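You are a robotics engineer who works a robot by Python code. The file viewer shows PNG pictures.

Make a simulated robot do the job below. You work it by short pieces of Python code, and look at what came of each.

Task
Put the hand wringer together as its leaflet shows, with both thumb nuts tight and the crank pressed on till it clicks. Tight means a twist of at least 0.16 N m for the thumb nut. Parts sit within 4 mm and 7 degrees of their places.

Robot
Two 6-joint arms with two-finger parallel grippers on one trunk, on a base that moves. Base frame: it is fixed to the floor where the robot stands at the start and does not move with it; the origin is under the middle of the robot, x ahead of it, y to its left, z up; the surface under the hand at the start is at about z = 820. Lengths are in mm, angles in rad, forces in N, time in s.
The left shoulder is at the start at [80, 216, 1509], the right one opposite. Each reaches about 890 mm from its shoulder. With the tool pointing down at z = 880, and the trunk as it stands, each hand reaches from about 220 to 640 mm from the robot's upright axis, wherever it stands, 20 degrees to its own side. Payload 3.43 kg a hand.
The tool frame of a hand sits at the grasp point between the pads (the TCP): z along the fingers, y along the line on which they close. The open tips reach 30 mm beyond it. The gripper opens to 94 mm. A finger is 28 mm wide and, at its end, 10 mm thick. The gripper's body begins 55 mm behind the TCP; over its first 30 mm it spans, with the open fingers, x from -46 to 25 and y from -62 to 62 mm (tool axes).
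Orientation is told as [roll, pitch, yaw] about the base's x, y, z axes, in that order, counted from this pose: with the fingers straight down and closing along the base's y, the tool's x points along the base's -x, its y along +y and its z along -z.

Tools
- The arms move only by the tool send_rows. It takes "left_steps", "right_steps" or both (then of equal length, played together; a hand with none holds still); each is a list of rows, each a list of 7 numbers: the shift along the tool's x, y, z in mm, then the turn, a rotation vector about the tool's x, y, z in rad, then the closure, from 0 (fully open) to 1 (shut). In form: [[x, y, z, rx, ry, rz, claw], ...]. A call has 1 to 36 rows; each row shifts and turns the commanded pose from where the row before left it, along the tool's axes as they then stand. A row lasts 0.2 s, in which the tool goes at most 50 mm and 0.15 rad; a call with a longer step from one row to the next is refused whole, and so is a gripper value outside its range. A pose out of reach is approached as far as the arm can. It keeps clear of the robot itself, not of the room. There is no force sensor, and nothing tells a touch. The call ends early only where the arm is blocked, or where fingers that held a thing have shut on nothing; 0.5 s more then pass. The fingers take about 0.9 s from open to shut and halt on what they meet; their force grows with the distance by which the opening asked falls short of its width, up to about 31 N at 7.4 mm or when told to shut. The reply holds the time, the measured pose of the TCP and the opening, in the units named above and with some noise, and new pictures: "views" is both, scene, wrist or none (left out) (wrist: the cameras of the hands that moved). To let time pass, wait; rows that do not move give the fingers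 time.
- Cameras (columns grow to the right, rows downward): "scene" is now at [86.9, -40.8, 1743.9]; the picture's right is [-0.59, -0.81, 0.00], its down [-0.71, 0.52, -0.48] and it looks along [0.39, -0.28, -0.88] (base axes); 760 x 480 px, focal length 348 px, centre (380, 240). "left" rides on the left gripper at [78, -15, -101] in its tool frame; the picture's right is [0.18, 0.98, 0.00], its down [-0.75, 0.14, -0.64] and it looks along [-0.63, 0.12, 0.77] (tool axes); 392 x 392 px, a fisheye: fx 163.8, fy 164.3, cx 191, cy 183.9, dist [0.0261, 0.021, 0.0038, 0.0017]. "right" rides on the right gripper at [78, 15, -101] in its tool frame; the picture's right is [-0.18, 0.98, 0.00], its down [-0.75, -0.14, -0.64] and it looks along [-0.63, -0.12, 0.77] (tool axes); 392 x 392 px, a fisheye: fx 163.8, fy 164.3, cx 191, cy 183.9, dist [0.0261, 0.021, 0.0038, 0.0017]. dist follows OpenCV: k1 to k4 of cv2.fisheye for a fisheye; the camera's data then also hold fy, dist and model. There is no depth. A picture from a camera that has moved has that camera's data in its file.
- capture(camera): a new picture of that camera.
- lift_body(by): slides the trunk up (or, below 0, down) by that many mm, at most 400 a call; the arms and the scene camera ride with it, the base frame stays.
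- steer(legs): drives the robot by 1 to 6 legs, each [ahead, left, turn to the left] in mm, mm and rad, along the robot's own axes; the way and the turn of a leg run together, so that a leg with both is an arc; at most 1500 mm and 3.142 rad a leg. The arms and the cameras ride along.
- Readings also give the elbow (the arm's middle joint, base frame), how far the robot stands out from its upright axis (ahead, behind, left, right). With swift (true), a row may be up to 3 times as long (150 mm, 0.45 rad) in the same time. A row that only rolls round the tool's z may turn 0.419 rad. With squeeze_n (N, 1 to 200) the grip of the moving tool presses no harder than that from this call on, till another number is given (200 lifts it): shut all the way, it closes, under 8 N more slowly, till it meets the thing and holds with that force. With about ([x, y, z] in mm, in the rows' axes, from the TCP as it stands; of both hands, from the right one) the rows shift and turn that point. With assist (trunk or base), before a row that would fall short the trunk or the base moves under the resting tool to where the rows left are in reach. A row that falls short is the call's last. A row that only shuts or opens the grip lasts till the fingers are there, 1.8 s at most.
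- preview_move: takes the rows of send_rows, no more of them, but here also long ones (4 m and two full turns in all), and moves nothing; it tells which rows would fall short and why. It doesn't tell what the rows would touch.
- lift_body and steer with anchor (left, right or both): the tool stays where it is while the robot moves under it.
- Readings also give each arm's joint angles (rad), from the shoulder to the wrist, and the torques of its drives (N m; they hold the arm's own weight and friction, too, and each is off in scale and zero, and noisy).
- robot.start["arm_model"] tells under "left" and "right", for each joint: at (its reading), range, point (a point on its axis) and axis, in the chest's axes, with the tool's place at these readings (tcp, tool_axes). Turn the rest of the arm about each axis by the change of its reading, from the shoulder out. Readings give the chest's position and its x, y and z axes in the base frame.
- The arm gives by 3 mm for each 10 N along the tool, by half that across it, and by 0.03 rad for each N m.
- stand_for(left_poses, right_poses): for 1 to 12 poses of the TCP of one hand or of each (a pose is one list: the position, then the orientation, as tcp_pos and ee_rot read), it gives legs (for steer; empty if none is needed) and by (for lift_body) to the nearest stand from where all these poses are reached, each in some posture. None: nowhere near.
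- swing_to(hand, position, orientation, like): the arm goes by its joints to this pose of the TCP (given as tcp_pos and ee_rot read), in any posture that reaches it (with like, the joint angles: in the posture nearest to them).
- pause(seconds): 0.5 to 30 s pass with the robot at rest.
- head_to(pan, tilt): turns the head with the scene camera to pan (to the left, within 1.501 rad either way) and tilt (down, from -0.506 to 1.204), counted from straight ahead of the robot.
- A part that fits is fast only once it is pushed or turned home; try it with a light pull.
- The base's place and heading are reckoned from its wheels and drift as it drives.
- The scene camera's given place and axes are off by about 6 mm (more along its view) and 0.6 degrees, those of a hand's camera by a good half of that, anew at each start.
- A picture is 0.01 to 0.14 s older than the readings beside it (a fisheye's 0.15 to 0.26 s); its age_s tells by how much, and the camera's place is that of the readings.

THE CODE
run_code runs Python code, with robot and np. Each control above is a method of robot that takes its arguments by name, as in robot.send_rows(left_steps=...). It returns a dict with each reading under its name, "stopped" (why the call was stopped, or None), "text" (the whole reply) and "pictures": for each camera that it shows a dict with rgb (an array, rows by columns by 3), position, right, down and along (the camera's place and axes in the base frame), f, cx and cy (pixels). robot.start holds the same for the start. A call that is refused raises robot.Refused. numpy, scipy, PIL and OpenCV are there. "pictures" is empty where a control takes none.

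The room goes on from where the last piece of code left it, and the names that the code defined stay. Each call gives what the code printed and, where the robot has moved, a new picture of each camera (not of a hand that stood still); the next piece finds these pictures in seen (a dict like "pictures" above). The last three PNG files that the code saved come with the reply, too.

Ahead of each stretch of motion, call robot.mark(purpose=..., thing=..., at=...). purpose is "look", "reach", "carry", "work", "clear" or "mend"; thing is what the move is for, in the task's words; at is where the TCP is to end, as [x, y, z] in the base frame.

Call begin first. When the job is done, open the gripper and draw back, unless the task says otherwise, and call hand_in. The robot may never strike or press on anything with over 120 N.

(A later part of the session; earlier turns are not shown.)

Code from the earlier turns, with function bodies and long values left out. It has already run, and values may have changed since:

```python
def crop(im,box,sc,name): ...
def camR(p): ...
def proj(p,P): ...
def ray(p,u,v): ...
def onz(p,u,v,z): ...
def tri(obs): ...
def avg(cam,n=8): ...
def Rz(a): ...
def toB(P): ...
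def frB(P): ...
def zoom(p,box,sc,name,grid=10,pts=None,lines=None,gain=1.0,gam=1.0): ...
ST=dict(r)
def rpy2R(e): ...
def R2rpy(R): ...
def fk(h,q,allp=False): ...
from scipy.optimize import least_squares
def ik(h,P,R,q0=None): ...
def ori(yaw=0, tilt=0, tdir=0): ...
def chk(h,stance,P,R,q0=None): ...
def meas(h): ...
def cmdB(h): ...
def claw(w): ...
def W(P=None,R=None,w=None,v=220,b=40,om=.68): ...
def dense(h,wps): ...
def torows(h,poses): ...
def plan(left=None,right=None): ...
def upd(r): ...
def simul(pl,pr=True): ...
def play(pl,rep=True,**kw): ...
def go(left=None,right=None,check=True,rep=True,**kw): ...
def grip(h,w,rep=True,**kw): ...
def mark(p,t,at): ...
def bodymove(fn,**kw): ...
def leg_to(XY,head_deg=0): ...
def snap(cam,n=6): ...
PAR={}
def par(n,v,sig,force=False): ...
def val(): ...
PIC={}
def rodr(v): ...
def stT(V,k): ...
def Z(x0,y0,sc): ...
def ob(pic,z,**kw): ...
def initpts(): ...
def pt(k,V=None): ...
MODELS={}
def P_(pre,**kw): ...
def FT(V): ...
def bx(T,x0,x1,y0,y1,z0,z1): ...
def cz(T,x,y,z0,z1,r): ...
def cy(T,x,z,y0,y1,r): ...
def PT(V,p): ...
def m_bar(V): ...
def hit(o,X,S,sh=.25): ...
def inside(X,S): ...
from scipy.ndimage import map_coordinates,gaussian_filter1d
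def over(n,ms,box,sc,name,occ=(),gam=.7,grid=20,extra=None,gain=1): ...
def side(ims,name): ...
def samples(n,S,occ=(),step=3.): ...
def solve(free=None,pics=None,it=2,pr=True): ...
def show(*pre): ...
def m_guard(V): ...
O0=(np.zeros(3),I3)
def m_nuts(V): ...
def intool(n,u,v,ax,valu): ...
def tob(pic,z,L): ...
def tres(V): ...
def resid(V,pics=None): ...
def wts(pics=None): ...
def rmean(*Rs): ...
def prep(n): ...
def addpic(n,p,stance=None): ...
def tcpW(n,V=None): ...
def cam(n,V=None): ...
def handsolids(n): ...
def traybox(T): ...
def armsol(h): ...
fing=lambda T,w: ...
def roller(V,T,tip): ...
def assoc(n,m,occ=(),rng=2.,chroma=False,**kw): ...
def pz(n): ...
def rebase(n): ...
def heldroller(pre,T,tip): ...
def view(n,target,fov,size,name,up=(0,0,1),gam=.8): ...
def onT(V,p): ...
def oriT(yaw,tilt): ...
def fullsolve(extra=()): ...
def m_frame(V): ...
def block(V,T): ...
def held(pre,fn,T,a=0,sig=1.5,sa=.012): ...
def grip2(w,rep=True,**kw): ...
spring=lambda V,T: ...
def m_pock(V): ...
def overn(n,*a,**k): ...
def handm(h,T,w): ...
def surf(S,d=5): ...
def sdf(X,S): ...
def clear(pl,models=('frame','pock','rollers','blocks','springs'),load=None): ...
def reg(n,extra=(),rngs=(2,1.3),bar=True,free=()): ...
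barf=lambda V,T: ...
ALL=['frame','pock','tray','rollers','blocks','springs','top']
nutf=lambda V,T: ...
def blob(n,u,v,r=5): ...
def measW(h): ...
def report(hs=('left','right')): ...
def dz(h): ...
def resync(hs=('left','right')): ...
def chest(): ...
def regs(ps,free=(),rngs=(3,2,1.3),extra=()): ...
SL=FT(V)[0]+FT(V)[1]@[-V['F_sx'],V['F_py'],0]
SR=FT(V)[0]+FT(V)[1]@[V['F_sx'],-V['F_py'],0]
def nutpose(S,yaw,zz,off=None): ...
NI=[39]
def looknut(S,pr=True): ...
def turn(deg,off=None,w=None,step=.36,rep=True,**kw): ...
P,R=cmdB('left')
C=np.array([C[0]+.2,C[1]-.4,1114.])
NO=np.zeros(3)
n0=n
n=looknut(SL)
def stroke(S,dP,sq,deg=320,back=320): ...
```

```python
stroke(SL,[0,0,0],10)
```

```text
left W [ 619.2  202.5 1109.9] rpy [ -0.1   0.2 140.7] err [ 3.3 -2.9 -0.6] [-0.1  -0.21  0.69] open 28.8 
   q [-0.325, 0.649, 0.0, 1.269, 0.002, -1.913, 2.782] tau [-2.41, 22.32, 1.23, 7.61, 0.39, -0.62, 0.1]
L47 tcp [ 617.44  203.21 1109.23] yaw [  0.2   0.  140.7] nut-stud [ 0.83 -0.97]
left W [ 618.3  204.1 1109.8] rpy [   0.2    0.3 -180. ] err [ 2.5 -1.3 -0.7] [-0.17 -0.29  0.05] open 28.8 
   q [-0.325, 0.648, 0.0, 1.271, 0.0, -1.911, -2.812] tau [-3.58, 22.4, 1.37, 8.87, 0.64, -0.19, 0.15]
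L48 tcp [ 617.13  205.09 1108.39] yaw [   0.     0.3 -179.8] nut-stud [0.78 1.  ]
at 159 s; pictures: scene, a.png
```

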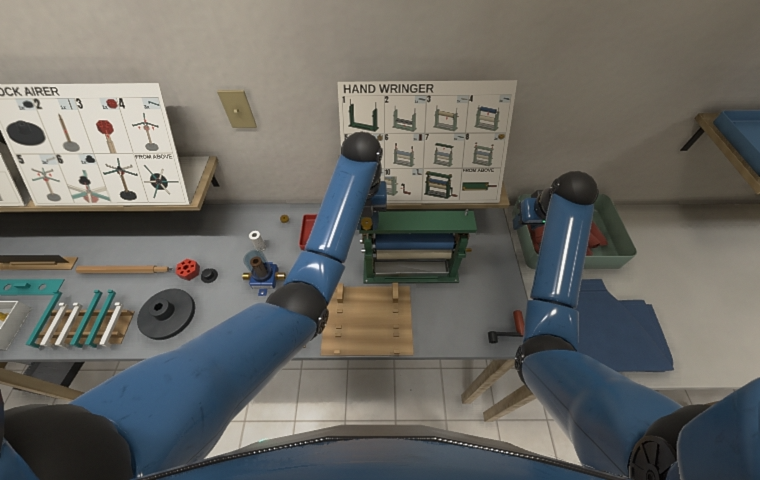

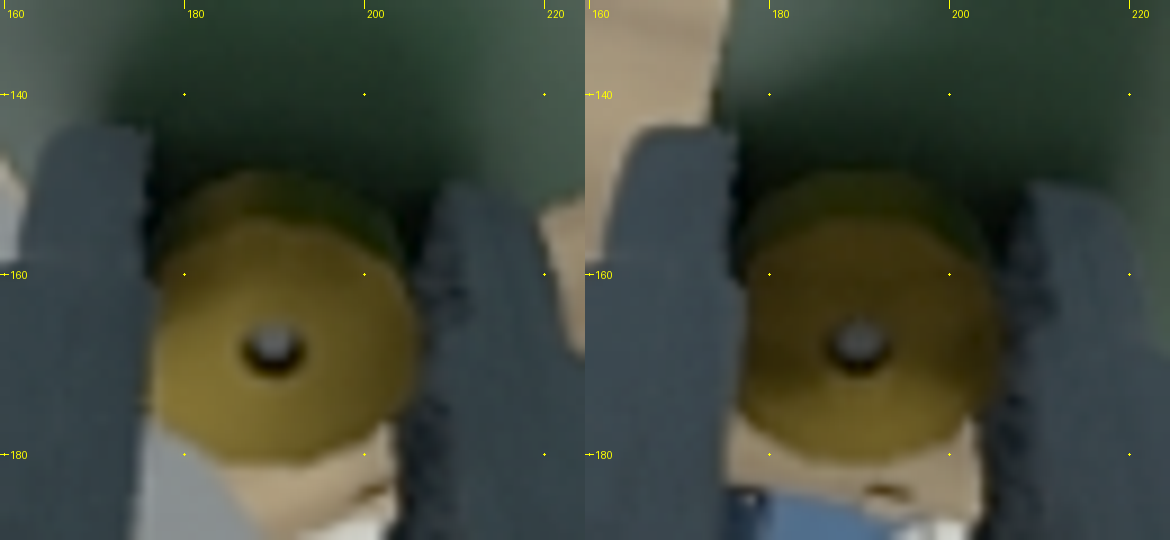

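```python
def nutfit(n,S,draw=False):
    c=cam(n);P,R=tcpW(n);im=PIC[n]['rgb'].astype(float);yl=(im[...,0]+im[...,1])/2-im[...,2];yl=yl/(im.mean(-1)+8)
    # outline of the top face: far arc (against the background) and near arc
    def outline(p,an):
        rr=p[3]/np.cos((an-p[2]+np.pi/12)%(np.pi/6)-np.pi/12);return np.c_[p[0]+rr*np.cos(an),p[1]+rr*np.sin(an),np.full(len(an),p[4])]
    an=np.radians(np.r_[np.arange(125,236,1.5),np.arange(-50,51,1.5)]);rs=np.arange(11,17.5,.05);out=[]
    c0=intool(n,190,168,2,18);c0[1]=-.1
    for a in an:
        X=P+np.c_[c0[0]+rs*np.cos(a),c0[1]+rs*np.sin(a),np.full(len(rs),18)]@R.T;q=proj(c,X)
        pr=np.stack([map_coordinates(im[...,k],[q[:,1],q[:,0]],order=3) for k in range(3)],-1);g=np.sqrt((gaussian_filter1d(pr,4,axis=0,order=1)**2).sum(-1));out.append(rs[g.argmax()])
    out=np.array(out);Q=np.c_[c0[0]+out*np.cos(an),c0[1]+out*np.sin(an)];best=[]
    for ph in np.radians(np.arange(0,30,1.)):
        def f(p):
            d=Q-p[:2];a=np.arctan2(d[:,1],d[:,0]);return np.hypot(*d.T)*np.cos((a-ph+np.pi/12)%(np.pi/6)-np.pi/12)-p[2]
        so=least_squares(f,[c0[0],c0[1],14],loss='cauchy',f_scale=.15);best.append((so.cost,np.degrees(ph),*so.x))
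    b=min(best);d=P+R@[b[2],b[3],18]-c['position'];t=((S-c['position'])[:2]@d[:2])/(d[:2]@d[:2])
    print(n,'phase',round(b[1]),'cost',round(b[0],2),round(max(best)[0],2),'c',np.round(b[2:],2),'top z',round((c['position']+t*d)[2],2),'world phase',round((np.degrees(R2rpy(R))[2]-b[1])%30))
for k in range(41,49): nutfit('L%d'%k,SL)
PIC['L48']['rgb']=avg('left',24)['rgb']
side([zoom(PIC[k],(172,145,210,185),14,None,gam=.6,gain=1.5,grid=0) for k in('L46','L47','L48')],'a.png')
```

```text
L41 phase 19 cost 3.1 3.84 c [-2.09 -0.29 14.45] top z 1096.5 world phase 11
L42 phase 20 cost 2.0 3.13 c [-2.1  -0.26 14.42] top z 1095.22 world phase 10
L43 phase 12 cost 1.51 2.23 c [-2.42 -0.23 14.6 ] top z 1095.73 world phase 9
L44 phase 14 cost 2.03 2.87 c [-2.35 -0.16 14.63] top z 1093.48 world phase 17
L45 phase 4 cost 1.23 2.69 c [-3.51  0.24 14.99] top z 1095.12 world phase 17
L46 phase 5 cost 1.75 2.19 c [-3.19  0.16 14.9 ] top z 1092.2 world phase 25
L47 phase 24 cost 1.31 2.5 c [-3.05  0.14 14.8 ] top z 1093.86 world phase 27
L48 phase 25 cost 1.64 2.54 c [-2.76  0.15 14.89] top z 1093.09 world phase 5
at 159 s; pictures: a.png
```

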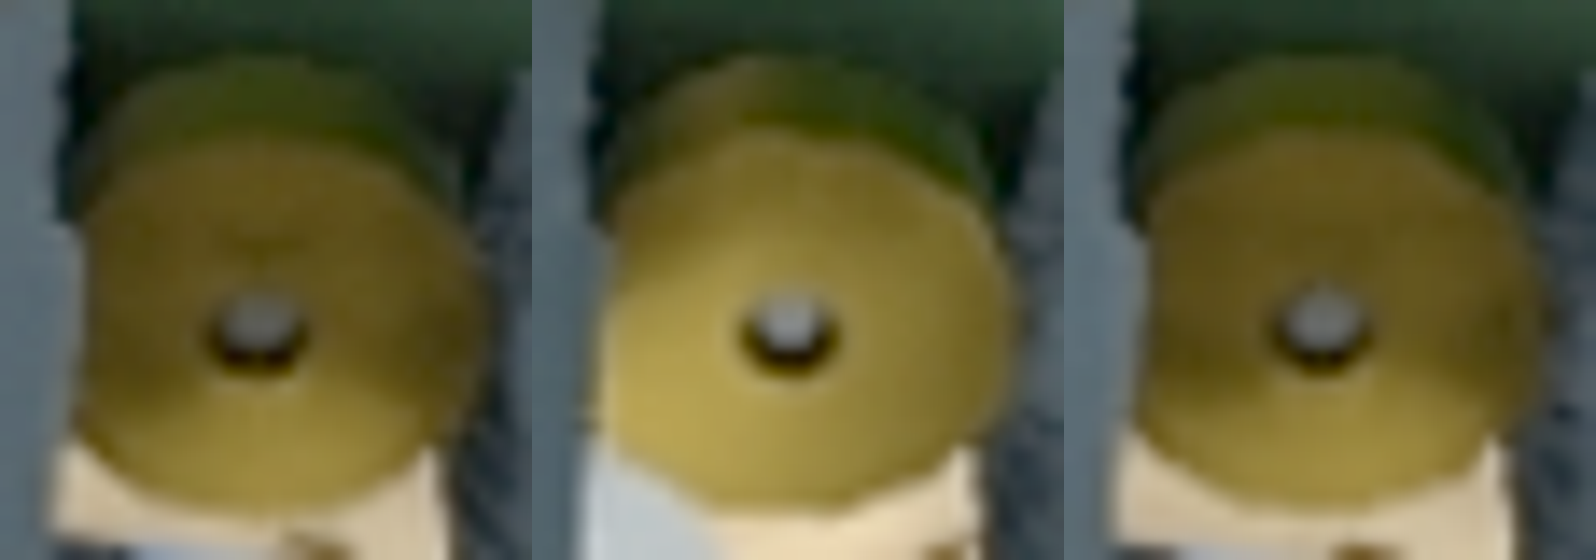

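```python
import io,contextlib
def phase(n,S):
    f=io.StringIO()
    with contextlib.redirect_stdout(f): nutfit(n,S)
    t=f.getvalue();print(t.strip());return int(t.split()[2])
def strokes(S,nmax,sq,dPs=()):
    for i in range(nmax):
        stroke(S,dPs[i] if i<len(dPs) else [0,0,0],sq)
        a,b=phase('L%d'%(NI[0]-2),S),phase('L%d'%(NI[0]-1),S);d=(b-a+15)%30-15
        if abs(d-1)>3 or ST['left_joint torques'][6]<-.02: print('SLIP or torque',d);return True
    return False
strokes(SL,3,10,[[0,0,-1]])
```

```text
left W [ 617.8  203.6 1107.8] rpy [ -0.1   0.1 140.4] err [ 2.  -1.8 -1.7] [ 0.01 -0.08  0.4 ] open 29.6 
   q [-0.325, 0.649, 0.0, 1.264, 0.0, -1.913, 2.777] tau [-2.75, 22.27, 1.35, 8.74, 0.1, -0.01, 0.2]
L49 tcp [ 616.52  204.23 1107.5 ] yaw [  0.2  -0.1 140.5] nut-stud [-0.15  0.1 ]
left W [ 618.2  204.4 1106.7] rpy [   0.2   -0.1 -179.8] err [ 2.3 -1.  -2.8] [-0.23  0.06  0.22] open 29.6 
   q [-0.323, 0.648, 0.0, 1.265, 0.003, -1.913, -2.812] tau [-2.82, 24.72, 1.32, 9.24, 0.13, 0.1, 0.16]
L50 tcp [ 616.89  204.93 1106.14] yaw [   0.2   -0.2 -179.5] nut-stud [0.25 0.77]
L49 phase 15 cost 1.27 2.59 c [-2.31  0.12 14.98] top z 1093.02 world phase 5
L50 phase 15 cost 1.79 2.61 c [-2.23  0.3  14.86] top z 1090.74 world phase 15
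left W [ 617.8  203.7 1108.4] rpy [ -0.1   0.3 140.5] err [ 1.9 -1.7 -1.1] [-0.14 -0.26  0.46] open 29.6 
   q [-0.325, 0.648, 0.0, 1.267, 0.002, -1.911, 2.78] tau [-3.59, 21.98, 1.46, 7.96, 0.72, -0.61, 0.26]
L51 tcp [ 616.89  203.48 1107.95] yaw [  0.2   0.  140.5] nut-stud [ 0.29 -0.71]
left W [ 617.3  203.8 1108.8] rpy [   0.1    0.1 -179.6] err [ 1.5 -1.6 -0.7] [-0.11 -0.11  0.39] open 28.9 
   q [-0.325, 0.648, 0.0, 1.267, 0.0, -1.911, -2.806] tau [-2.57, 21.42, 1.58, 7.79, 0.37, 0.03, -0.03]
L52 tcp [ 615.83  205.44 1108.1 ] yaw [  -0.1    0.  -179.5] nut-stud [-0.69  1.44]
L51 phase 5 cost 1.39 2.26 c [-2.17  0.17 14.87] top z 1092.25 world phase 16
L52 phase 21 cost 1.77 2.69 c [-1.06 -0.1  14.68] top z 1092.21 world phase 9
SLIP or torque -14
at 180 s; pictures: scene, a.png
```

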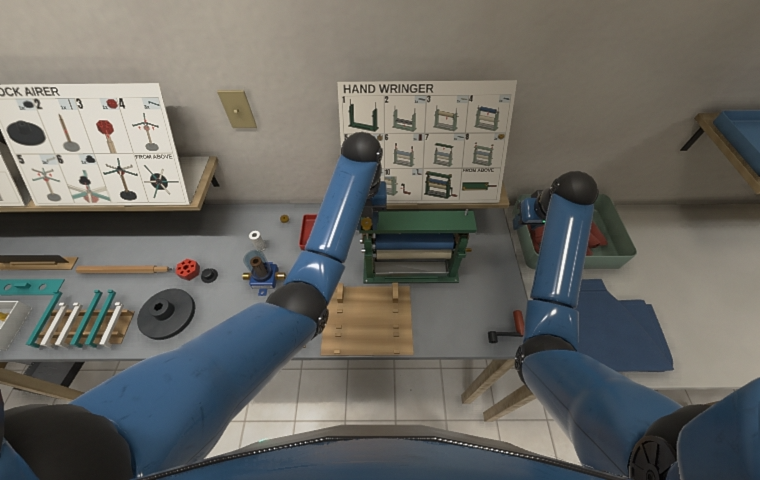

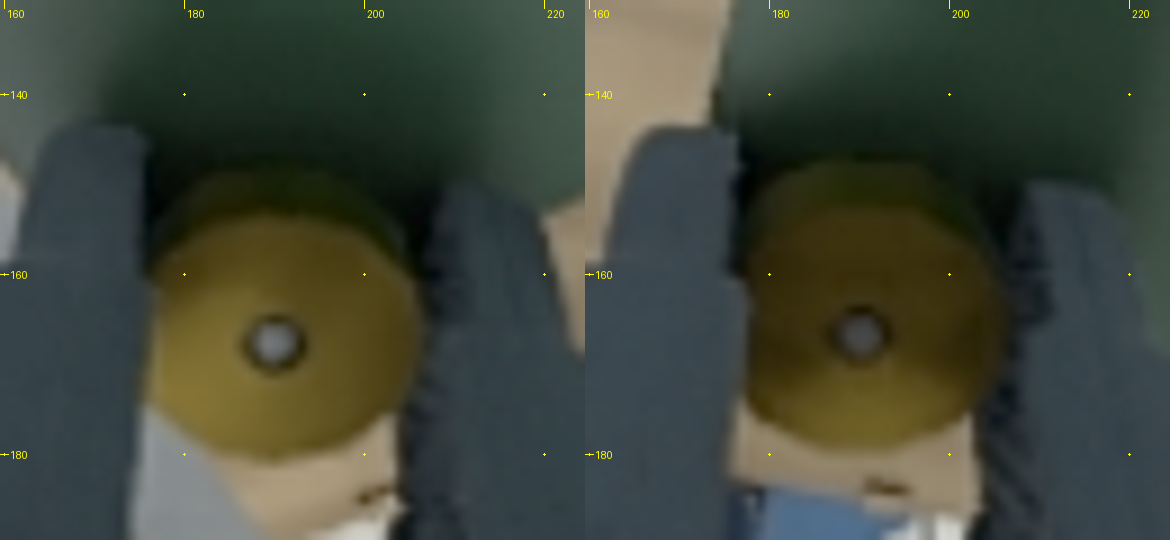

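```python
stroke(SL,[0,0,0],18,deg=50,back=50)
phase('L%d'%(NI[0]-2),SL);phase('L%d'%(NI[0]-1),SL)
```

```text
left W [ 617.6  203.3 1108.3] rpy [   0.     0.2 -129.5] err [ 1.7 -2.1 -1.2] [ 0.13 -0.11  0.54] open 29.3 
   q [-0.326, 0.648, 0.0, 1.269, -0.002, -1.915, -1.932] tau [-3.05, 22.11, 1.87, 8.51, 0.2, -0.44, 0.19]
L53 tcp [ 616.43  202.82 1107.74] yaw [  -0.    -0.  -129.4] nut-stud [-0.13 -1.25]
left W [ 617.1  203.9 1108.8] rpy [  -0.1    0.  -179.2] err [ 1.2 -1.5 -0.7] [0.06 0.   0.79] open 28.5 
   q [-0.325, 0.649, 0.0, 1.265, 0.0, -1.916, -2.8] tau [-2.75, 21.98, 1.32, 7.85, 0.46, 0.08, 0.02]
L54 tcp [ 615.55  205.09 1108.57] yaw [  -0.2   -0.1 -179.1] nut-stud [-1.04  1.14]
L53 phase 8 cost 1.44 2.35 c [-0.57 -0.27 14.69] top z 1092.22 world phase 13
L54 phase 24 cost 2.0 3.15 c [-0.08 -0.19 14.58] top z 1091.78 world phase 7
at 185 s; pictures: scene, a.png
```

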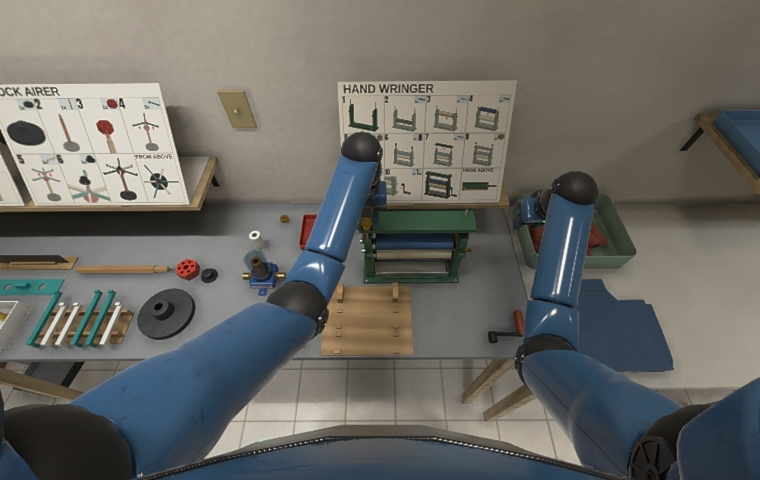

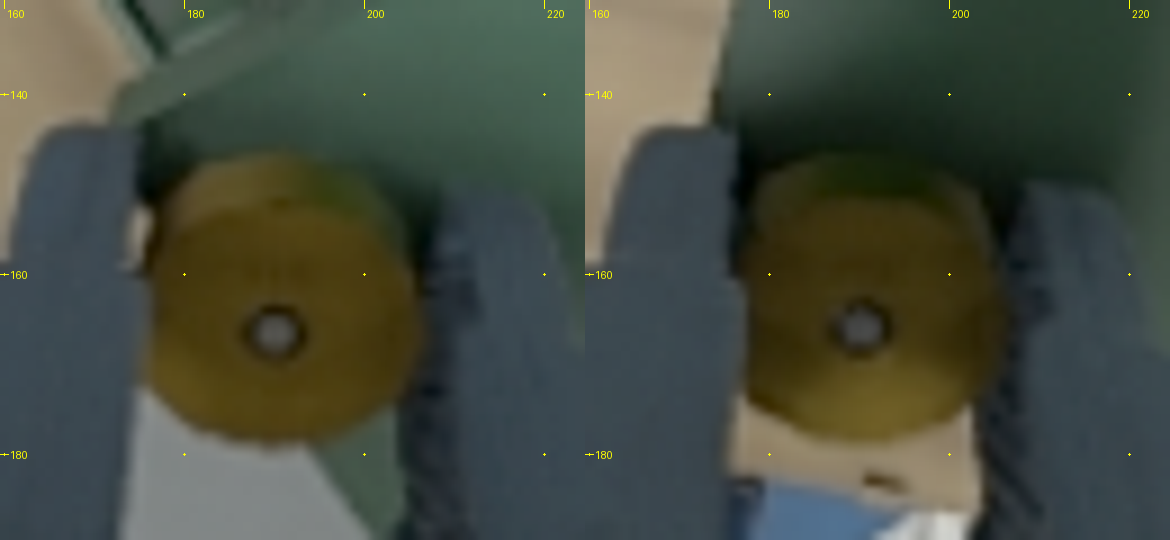

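```python
def taus(n):
    for i in range(n):
        upd(robot.pause(seconds=.5));print(ST['clock'],ST['left_joint torques'],ST['left_joint angles'][6],ST['left_opening'])
taus(4)
```

```text
185.1 [-3.05, 21.96, 1.54, 7.52, 0.23, 0.09, 0.1] -2.8 28.1
185.6 [-2.7, 21.27, 1.94, 7.64, 0.16, -0.08, -0.01] -2.801 28.0
186.1 [-2.17, 21.26, 1.55, 7.99, 0.21, 0.0, -0.02] -2.801 28.0
186.6 [-2.19, 21.62, 1.41, 7.01, 0.27, -0.1, -0.05] -2.801 28.0
at 187 s; pictures: scene
```

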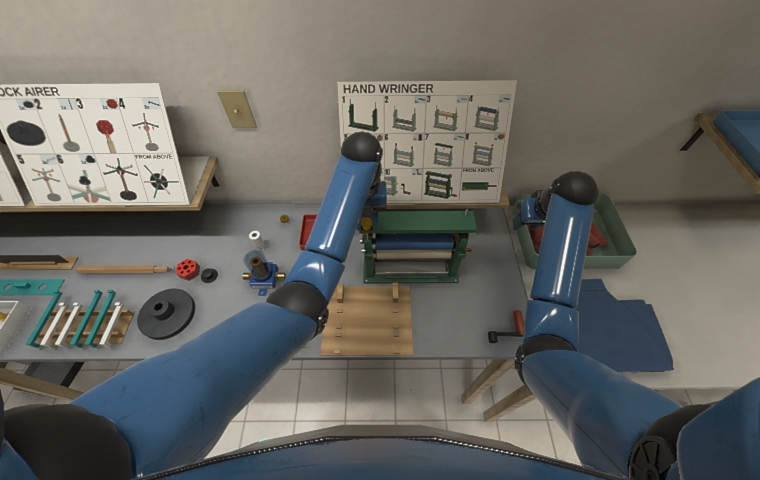

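```python
turn(4)
taus(2)
n=looknut(SL);phase(n,SL)
```

```text
left W [ 616.8  204.  1108.7] rpy [ -0.1   0.3 177.1] err [ 1.  -1.4 -0.8] [ 0.09 -0.35  1.13] open 28.6 
   q [-0.326, 0.646, 0.0, 1.272, -0.003, -1.913, -2.866] tau [-3.59, 21.84, 1.09, 7.74, 0.55, 0.1, -0.19]
187.7 [-3.62, 21.74, 1.21, 7.56, 0.65, 0.06, -0.1] -2.868 28.2
188.2 [-3.53, 21.69, 1.85, 8.43, 0.77, 0.21, -0.14] -2.868 28.2
L55 tcp [ 615.59  204.08 1107.95] yaw [  0.1   0.1 176.9] nut-stud [-0.9  -0.04]
L55 phase 18 cost 1.22 2.49 c [-0.05 -0.09 14.56] top z 1091.38 world phase 9
at 188 s; pictures: scene, left
```

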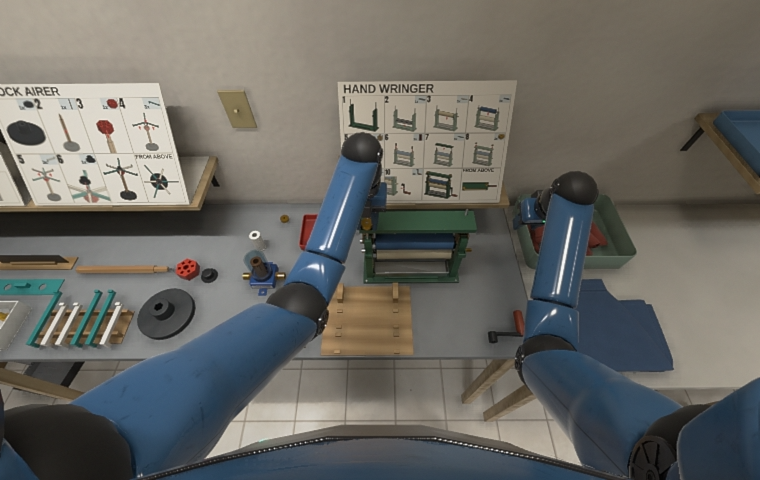

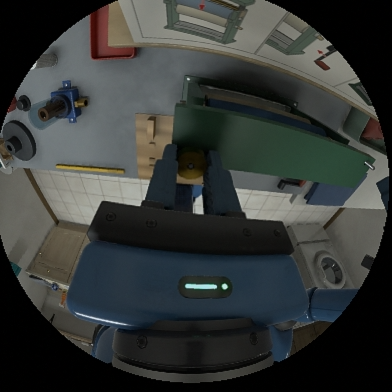

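```python
c=cam('S13')
print('wall',onz(c,260,213.5,821),'shelf2',onz(c,196,221,1035))
addpic('S16',snap('scene'))
side([zoom(PIC['S13'],(440,365,560,440),6,None),zoom(PIC['S16'],(440,355,560,430),6,None)],'a.png')
print('leg feet',onz(c,466,411,0),onz(c,490,429,0),onz(cam('S16'),466,396,0),onz(cam('S16'),488,416,0))
for uv in[(140,30),(137,100),(130,135),(100,143)]: print('base front',onz(cam('L14'),*uv,200))
for st in[(150,170,1320),(165,185,1350),(180,185,1375)]:
    print(st,chk('left',st,(834.7,498,854),ori(20)),chk('left',st[:2]+(1508,),(654,-45,1134),ori(125)),chk('left',st[:2]+(1508,),(654,-45,1106),ori(125)))
view('L14',(380,-100,400),80,600,'b.png');
```

```text
wall [908.633 589.115 821.   ] shelf2 [ 711.677  658.263 1035.   ]
leg feet [ 401.986 -217.356    0.   ] [ 328.742 -314.215    0.   ] [ 421.173 -226.341    0.   ] [ 336.312 -314.434    0.   ]
base front [272.14  427.856 200.   ]
base front [286.943 107.16  200.   ]
base front [256.217 -81.429 200.   ]
base front [  85.592 -132.203  200.   ]
(150, 170, 1320) (array([ 0.18,  0.87,  0.  ,  0.65, -0.  , -1.51,  0.17]), np.float64(0.0), array([ 525.,  441., 1114.])) (array([-0.79,  0.82,  0.  ,  1.03,  0.  , -1.85,  2.97]), np.float64(0.0), array([ 433.,  180., 1287.])) (array([-0.79,  0.8 ,  0.  ,  0.97,  0.  , -1.77,  2.97]), np.float64(0.0), array([ 431.,  182., 1283.]))
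(165, 185, 1350) (array([ 0.16,  0.8 ,  0.  ,  0.69, -0.  , -1.49,  0.19]), np.float64(0.0), array([ 526.,  447., 1123.])) (array([-0.83,  0.82,  0.  ,  1.03,  0.  , -1.85,  3.  ]), np.float64(2.0), array([ 441.,  188., 1287.])) (array([-0.83,  0.8 ,  0.  ,  0.97,  0.  , -1.77,  3.  ]), np.float64(2.0), array([ 439.,  190., 1283.]))
(180, 185, 1375) (array([ 0.17,  0.74,  0.  ,  0.71, -0.  , -1.45,  0.18]), np.float64(0.0), array([ 528.,  446., 1133.])) (array([-0.84,  0.78,  0.  ,  1.1 ,  0.  , -1.88,  3.  ]), np.float64(7.0), array([ 447.,  191., 1277.])) (array([-0.84,  0.77,  0.  ,  1.04,  0.  , -1.81,  3.  ]), np.float64(7.0), array([ 445.,  194., 1273.]))
at 188 s; pictures: a.png, b.png
```

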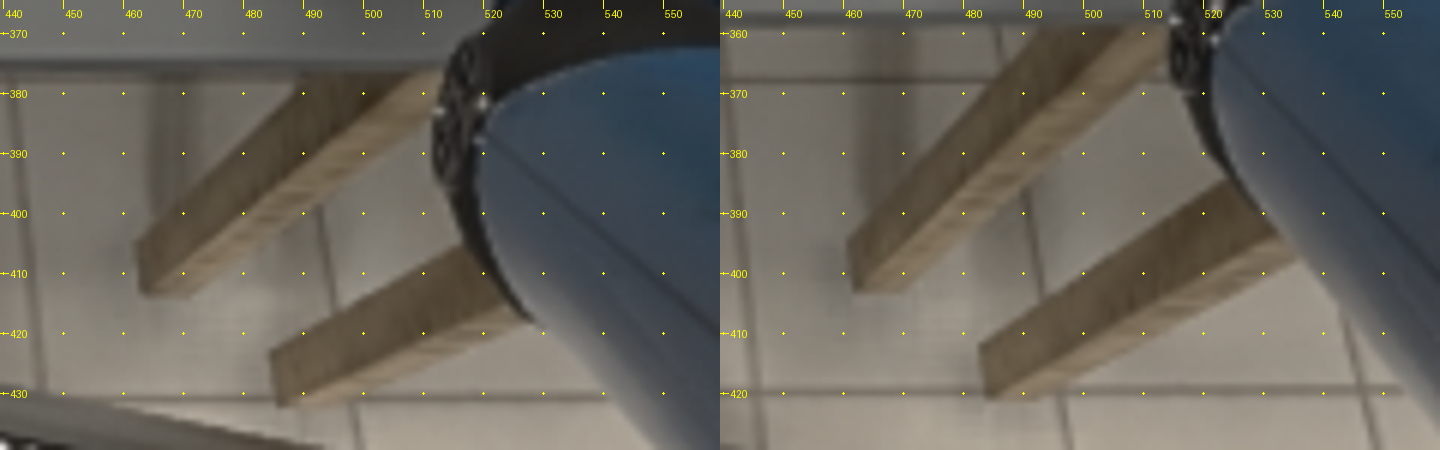

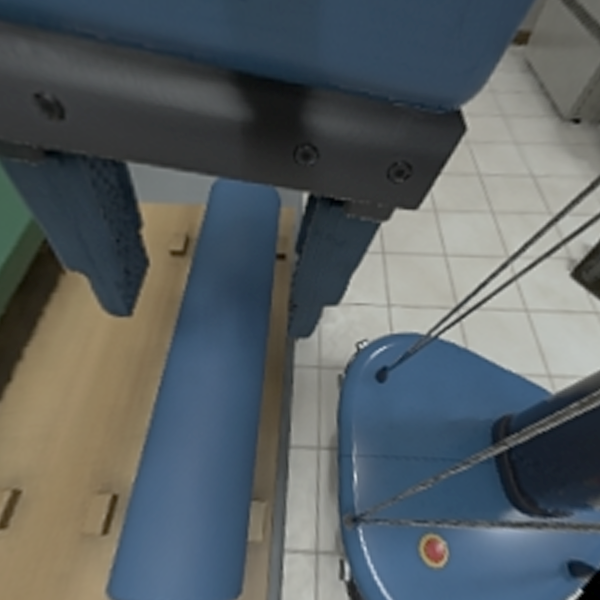

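```python
rebase('L55');P,R=cmdB('left')
mark('clear','thumb nut',P+[0,0,26])
grip('left',40,rep=False)
mark('reach','second thumb nut',[834.7,498,854])
go(left=[W(P+[2,0,27],ori(-178),v=100,b=8),W([640,290,1128],ori(-100),b=40),W([672,498,1080],ori(0))])
bodymove(robot.steer,legs=[[146.,0.,0.]],anchor='right');report()
PAR['st3_x']=[PAR['st2_x'][0]]*2+[10];PAR['st3_y']=[PAR['st2_y'][0]]*2+[10];PAR['st3_a']=[PAR['st2_a'][0]]*2+[.02];STANCE=3
addpic('L56',snap('left'));addpic('R25',snap('right'));addpic('S17',snap('scene'));PIC['S17']['occ']=armsol('left')
regs(['L56','R25','S17'],['st3'],rngs=(5,3,2,1.3));show('st3');pz('L56');pz('R25')
side([over('L56',['frame','top','nut2'],(0,20,230,200),4,None,occ=['rollers']),over('R25',['frame','top'],(240,30,392,200),4,None,occ=['rollers'])],'a.png')
```

```text
left W [ 676.2  495.2 1079.5] rpy [-0.2  0.  -0.4] err [ 4.2 -2.8 -0.5] [-0.17  0.   -0.43] open 40.5 
   q [0.194, 0.777, 0.0, 0.941, 0.005, -1.717, -0.197] tau [-2.27, 22.58, 0.94, 8.16, 0.22, -0.38, 0.17]
chest [ 152.9  167.2 1507.7] head -0.03
left W [ 821.3  495.9 1079.4] rpy [-0.1  0.  -0.5] err [-0. -0.  0.] [-0.  0.  0.] open 40.5 
   q [0.192, 0.775, 0.0, 0.942, 0.003, -1.717, -0.199] tau [-2.44, 22.99, 1.84, 8.21, 0.14, -0.35, 0.22]
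right W [ 619.9 -189.8 1089. ] rpy [  0.1 -22.    0.1] err [-0.  0.  0.] [-0. -0.  0.] open 32.5 
   q [0.428, 0.044, 0.0, 2.072, 0.162, -1.761, -0.375] tau [1.24, 8.85, 0.22, 4.1, 0.12, 0.49, 0.0]
st3 _x=-1.93(0.6) _y=-0.03(0.6) _a=-0.0024(0.002)
L56 tcp [ 818.78  495.86 1079.54] [-0.21  0.02 -0.63]
R25 tcp [ 617.44 -189.53 1089.93] [  0.07 -21.99   0.21]
at 199 s; pictures: scene, left, a.png
```

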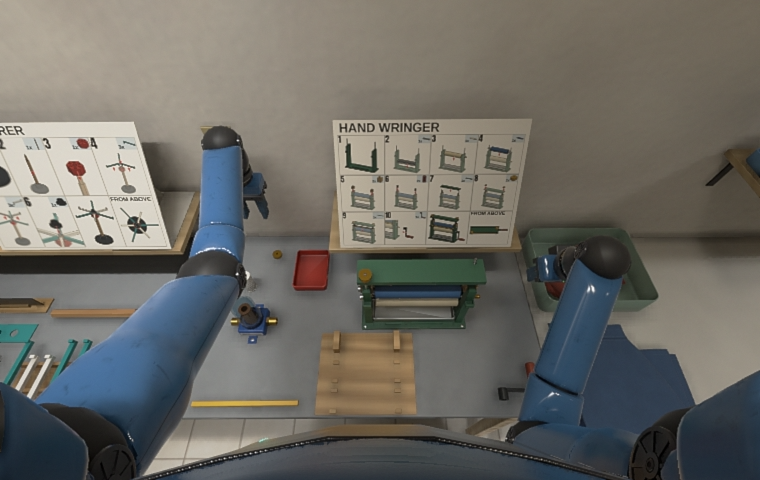

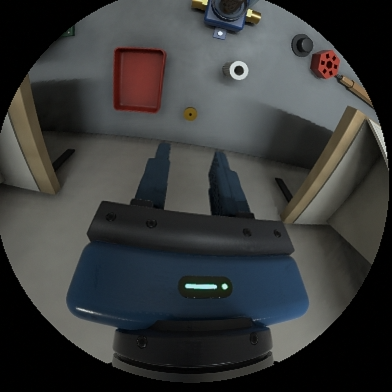

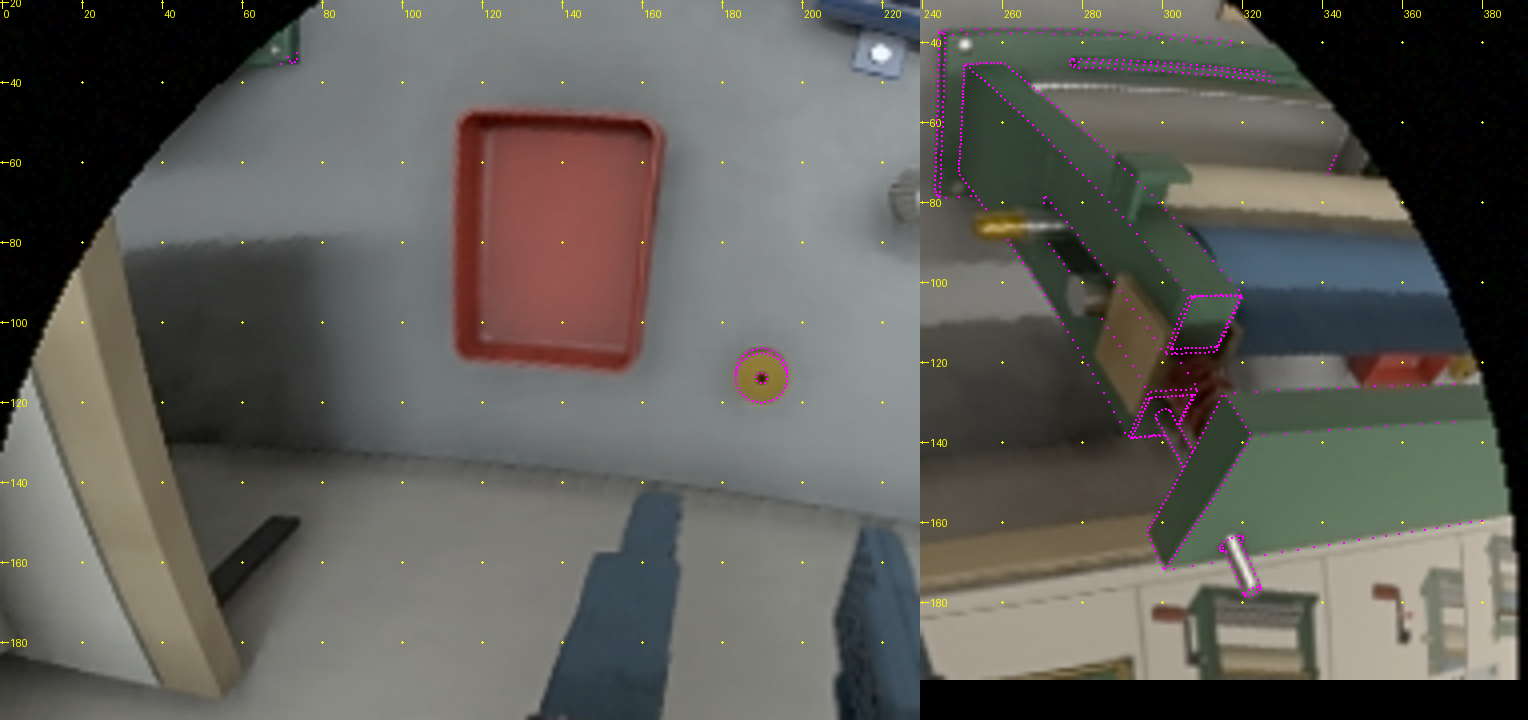

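```python
print(onz(cam('L56'),190,143,821))
bodymove(robot.lift_body,by=-188)
addpic('L57',snap('left'));addpic('R26',snap('right'));addpic('S18',snap('scene',12));PIC['S18']['occ']=armsol('left')+armsol('right');report()
c=cam('L57');o=blob('L57',*proj(c,[834.7,498,835.5]));print([onz(c,*o,zz) for zz in(835,836)]);pz('L57')
zoom(PIC['S18'],(325,30,590,215),5,'a.png',grid=0);
```

```text
[910.319 511.551 821.   ]
chest [ 150.   168.3 1320.3] head -0.03
left W [818.7 496.  893.1] rpy [-0.1  0.  -0.6] err [-0. -0.  0.] [0. 0. 0.] open 40.5 
   q [0.192, 0.775, 0.0, 0.944, 0.003, -1.721, -0.199] tau [-2.56, 22.62, 1.08, 8.03, 0.23, -0.19, 0.22]
right W [ 616.8 -190.5  902.4] rpy [  0.1 -22.    0.1] err [-0.  0.  0.] [-0. -0. -0.] open 32.5 
   q [0.428, 0.044, 0.0, 2.073, 0.162, -1.763, -0.374] tau [1.15, 8.83, 0.18, 3.99, 0.13, 0.54, -0.01]
[array([834.743, 498.608, 835.   ]), array([834.143, 498.501, 836.   ])]
L57 tcp [817.84 496.08 892.61] [-0.16  0.02 -0.62]
at 202 s; pictures: scene, right, left, a.png
```

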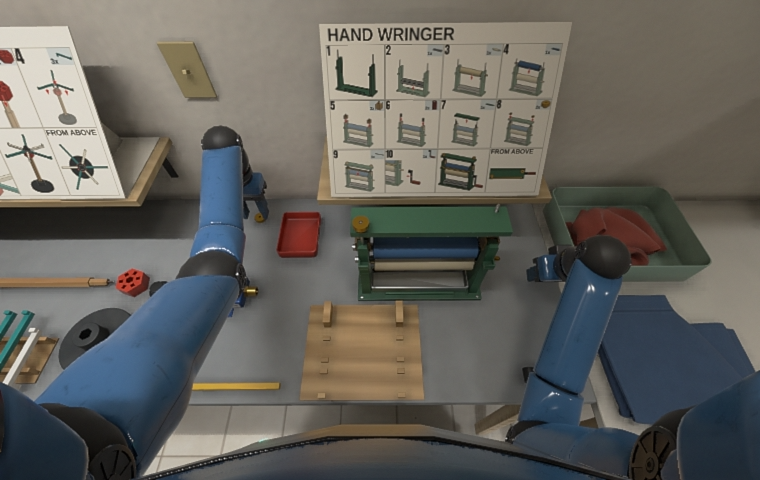

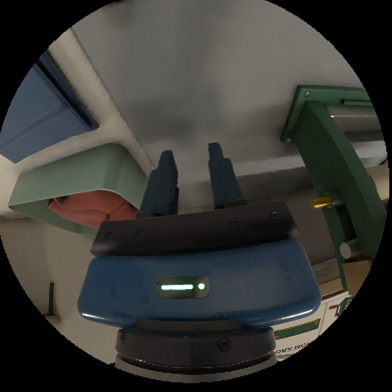

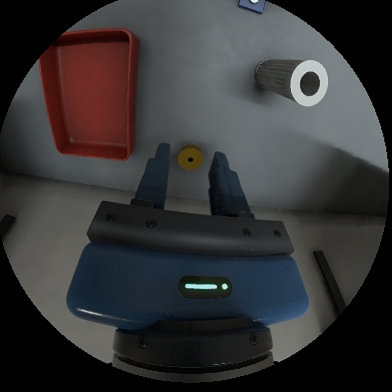

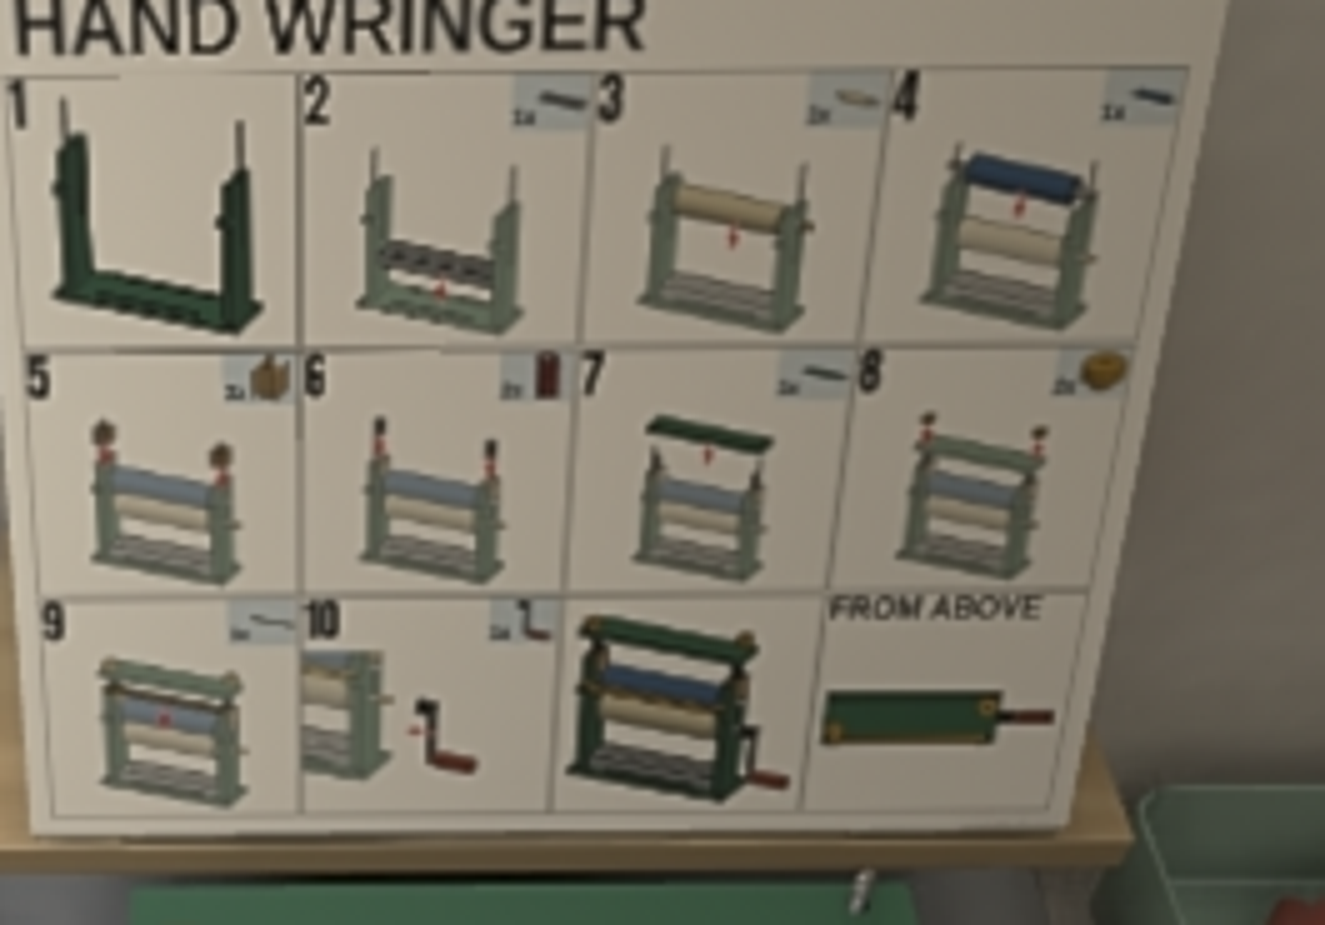

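```python
rebase('L57');n2=np.array([834.4,498.5,854.3])
go(left=[W(n2+[0,0,20],ori(0),v=80,b=6),W(n2,v=60)])
grip('left',0,squeeze_n=15)
addpic('L58',snap('left'));pz('L58');o=blob('L58',190,165);print(o,intool('L58',*o,2,18.5))
P_('CR_',x=(405,4),y=(-130,4),z=(833,2),a=(0,.05),rx=(0,.03),ry=(0,.04))
P_('CK_',hr=(11.5,1.5),hl=(29,3),at=(7,2),aw=(7,2),L=(75,5),gr=(11,1.5),gl=(66,5),ao=(0,1.5))
def crank(V,T):
    g=lambda k:V['CK_'+k];T2=(T[0],T[1]@Rz(-np.pi/2))  # local x: socket face -> handle; arm along -y
    e=g('hl')+g('ao')
    return [cy(T2,0,0,0,g('hl'),g('hr')),bx(T,e-g('at'),e,-g('L'),0,-g('aw'),g('aw')),cy(T2,g('L'),0,e+4,e+g('gl'),g('gr'))]
MODELS['crank']=lambda V:crank(V,PT(V,'CR_'))
c=cam('S2');z=Z(300,215,6);print([onz(c,*z(*xy),833) for xy in[(1177,866),(1168,800),(1355,822),(1323,668)]])
q=onz(c,*z(1177,866),833);P_('CR_',x=(q[0],3),y=(q[1],3))
CP=['R2','R3','R6','S2','S4','R14']
for rng in(3,2,1.3):
    for n in CP: assoc(n,'crank',[],rng,step=1.5,th=4)
    solve(free=['CR_','CK_'],pics=CP,pr=False)
show('CR_','CK_')
side([over('R3',['crank'],(170,15,275,115),8,None),zoom(PIC['R3'],(170,15,275,115),8,None,gam=.6)],'a.png')
```

```text
left W [836.1 498.  853.1] rpy [-0.2  0.1 -0. ] err [ 1.7 -0.5 -1.2] [-0.23  0.06 -0.05] open 40.5 
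   q [0.19, 0.878, 0.0, 0.627, 0.003, -1.506, -0.188] tau [-1.65, 24.07, 1.72, 7.94, 0.27, -0.19, 0.1]
left W [836.8 498.1 853.4] rpy [-0.2  0.1 -0. ] err [ 2.4 -0.4 -0.9] [-0.23  0.06 -0.05] open 28.8 
   q [0.188, 0.885, 0.0, 0.614, 0.003, -1.501, -0.188] tau [-2.36, 24.14, 1.84, 7.85, 0.11, -0.32, 0.2]
L58 tcp [836.18 498.1  853.31] [-0.22  0.1  -0.07]
(np.float64(190.06968933669185), np.float64(166.4366078925273)) [-0.933 -0.257 18.5  ]
[array([ 406.147, -131.337,  833.   ]), array([ 435.   , -132.846,  833.   ]), array([ 424.91 , -213.578,  833.   ]), array([ 495.535, -215.731,  833.   ])]
CR_ x=407.22(0.3) y=-131.11(0.2) z=833.24(0.8) a=-0.0513(0.005) rx=-0.0056(0.01) ry=-0.0330(0.01)
CK_ hr=11.40(0.1) hl=26.95(0.3) at=6.42(0.2) aw=7.85(0.4) L=77.33(0.4) gr=10.04(0.1) gl=62.20(0.6) ao=0.12(0.4)
at 205 s; pictures: scene, left, a.png
```

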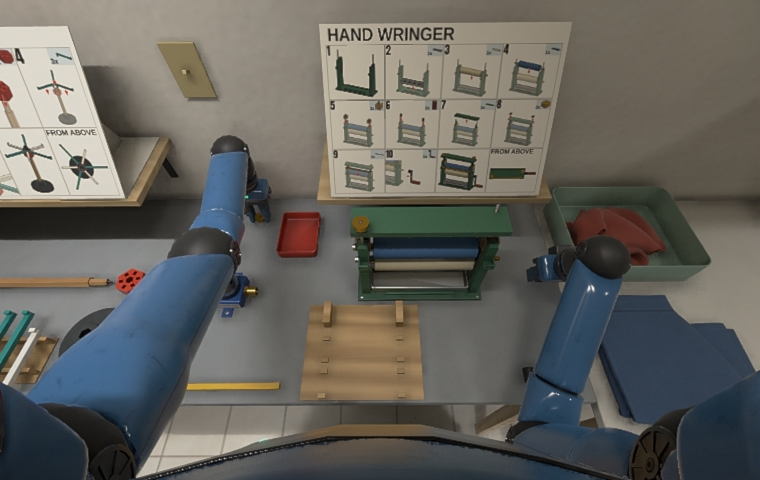

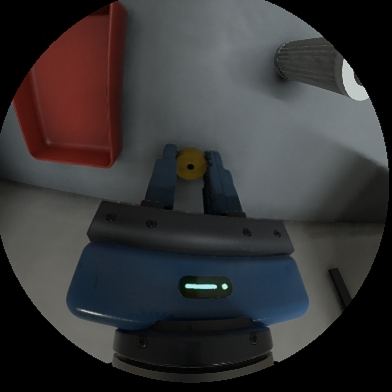

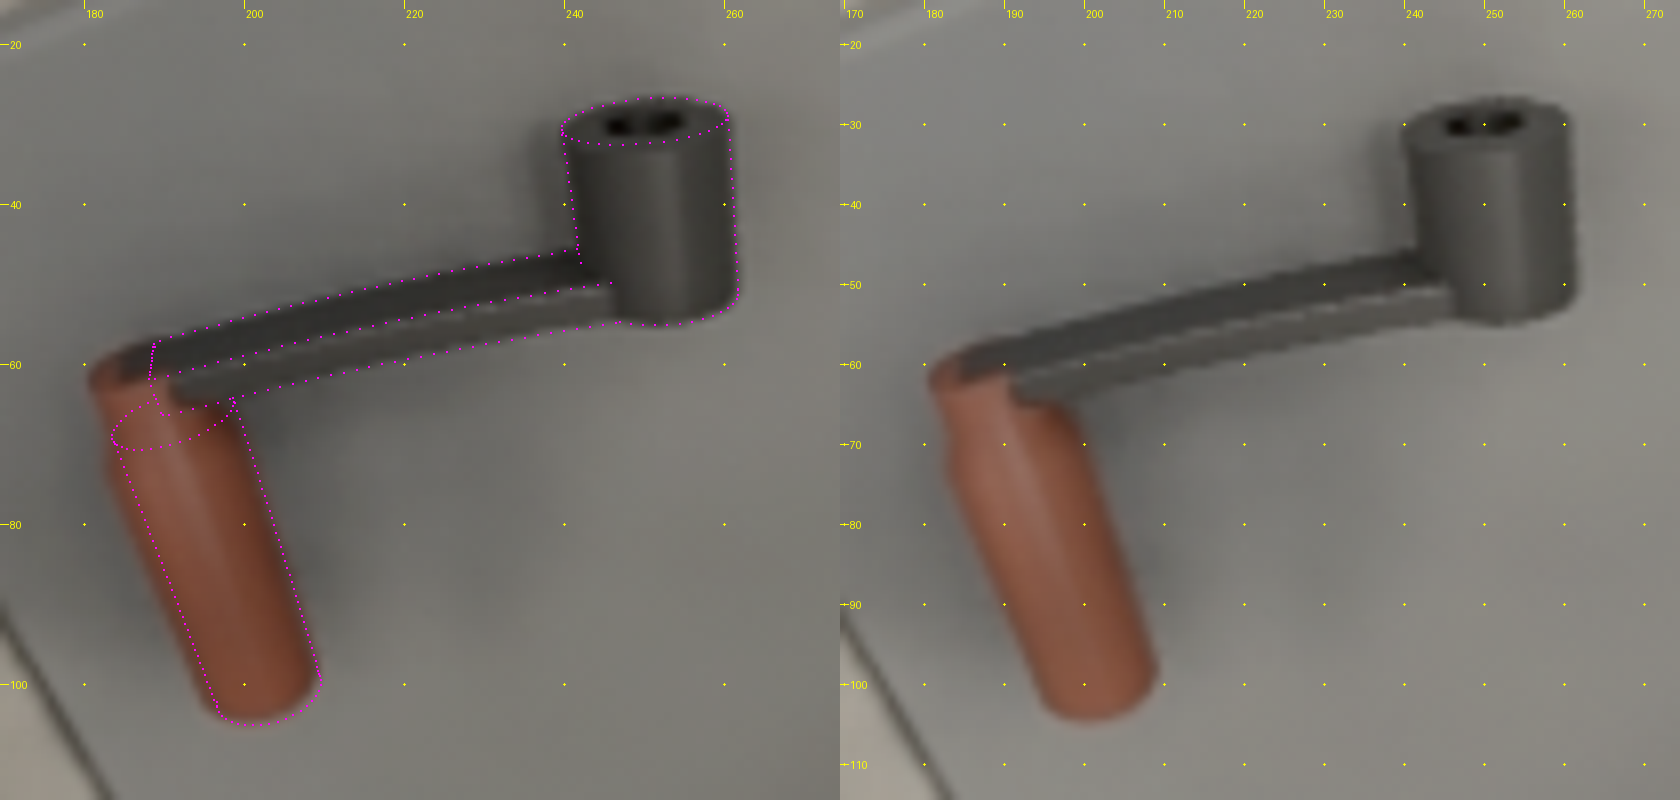

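```python
NO=np.array([-.2,-.2,0]);V=val()
MODELS['nutL']=lambda V:[cz(O0,SL[0],SL[1],1075,1092,15)];ALL.append('nutL')
mark('carry','second thumb nut',[654,-45,1113])
P=cmdB('left')[0]
go(left=[W(P+[-3,0,45],v=140,b=20),W([785,460,935],ori(20))],rep=False)
bodymove(robot.lift_body,by=188)
Tc=PT(V,'CR_');cg=Tc[0]+Rz(V['CR_a'])@[23.8,-28,0];cg[2]=854;RC=ori(-90+np.degrees(V['CR_a']))
wl=[W([700,260,1140],ori(55,10,-15),b=70),W([665,60,1142],ori(95,6,-35),b=50),W(*nutpose(SR,115,1134))]
wr=[W([520,-185,1030],oriT(-45,10),b=50),W(cg+[0,0,50],RC,w=24)]
pl=plan(wl,wr);ok=simul(pl);clear({'left':pl['left']},ALL,[cz(O0,0,0,17,34,15)]);clear({'right':pl['right']},ALL)
```

```text
chest [ 149.   170.4 1507.8] head -0.03
left 14 rows maxerr 4.8 at 6 qend [-0.79  0.82  0.    1.03 -0.   -1.85  2.8 ] qmin [-0.79  0.4   0.    1.03 -0.02 -2.01  0.31] qmax [ 0.1   0.82  0.    1.77  0.03 -1.85  2.8 ] elbow low [ 398.  334. 1189.]
right 14 rows maxerr 0.0 at 13 qend [ 0.51 -0.34  0.    1.88  0.   -1.55  1.1 ] qmin [ 0.4  -0.34  0.    1.88 -0.06 -1.78 -0.32] qmax [ 0.51  0.03  0.    2.12  0.14 -1.55  1.1 ] elbow low [ 227.  -45. 1144.]
left 14 {'shelf': (13.9, 5), 'frame': (8.8, 14), 'top': (24.6, 14), 'nutL': (38.1, 7)}
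right 14 {}
at 209 s; pictures: scene, right, left
```

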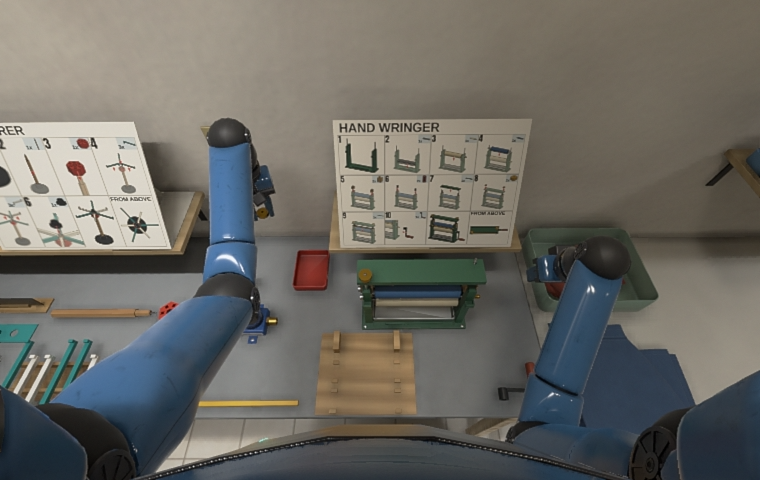

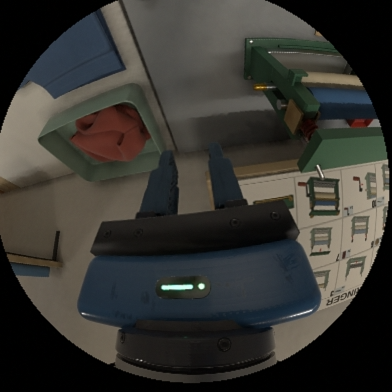

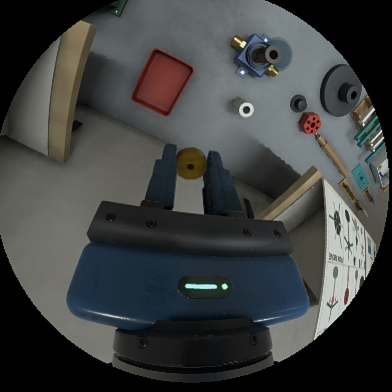

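```python
wl=[W([680,290,1140],ori(50,18,-12),b=70),W([658,60,1142],ori(95,9,-35),b=50),W(*nutpose(SR+[0,8,0],113,1135),b=3,v=150),W(*nutpose(SR,115,1130),v=50)]
pl=plan(wl,wr);ok=simul(pl);clear({'left':pl['left']},ALL,[cz(O0,0,0,17,34,15)])
assert ok
play(pl)
NI[0]=59
n=looknut(SR);rebase(n)
addpic('R27',snap('right'))
side([over(n,['frame','top'],(160,120,225,190),9,None),over('R27',['crank'],(130,80,260,190),6,None)],'a.png')
```

```text
left 16 rows maxerr 0.0 at 4 qend [-0.79  0.82  0.    1.02 -0.   -1.84  2.8 ] qmin [-0.79  0.29  0.    1.02 -0.05 -1.99  0.3 ] qmax [ 0.11  0.82  0.    1.94  0.06 -1.84  2.8 ] elbow low [ 362.  347. 1171.]
right 16 rows maxerr 0.0 at 15 qend [ 0.51 -0.34  0.    1.88  0.   -1.55  1.1 ] qmin [ 0.4  -0.34  0.    1.88 -0.06 -1.78 -0.33] qmax [ 0.51  0.03  0.    2.12  0.14 -1.55  1.1 ] elbow low [ 225.  -44. 1144.]
left 16 {'shelf': (33.0, 5), 'frame': (4.8, 16), 'springs': (37.6, 16), 'top': (20.6, 16), 'nutL': (24.3, 8)}
left W [ 656.7  -46.4 1132.3] rpy [  0.2   0.  115.5] err [ 2.6 -1.1  2.3] [-0.07  0.16  0.46] open 28.8 
   q [-0.785, 0.82, 0.0, 1.025, 0.002, -1.845, 2.803] tau [-1.81, 24.46, 1.31, 7.95, 0.17, -0.17, 0.2]
right W [ 437.5 -162.7  911.3] rpy [  0.3  -0.7 -90.6] err [ 8.  -2.4  7.3] [-0.76 -0.32  2.37] open 23.2 
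   q [0.496, -0.33, 0.0, 1.899, -0.009, -1.559, 1.084] tau [1.21, 2.97, 0.16, 3.93, -0.06, 0.03, -0.01]
L59 tcp [ 655.73  -45.   1132.65] yaw [  0.1  -0.1 115.3] nut-stud [1.5  0.39]
at 213 s; pictures: scene, right, left, a.png
```

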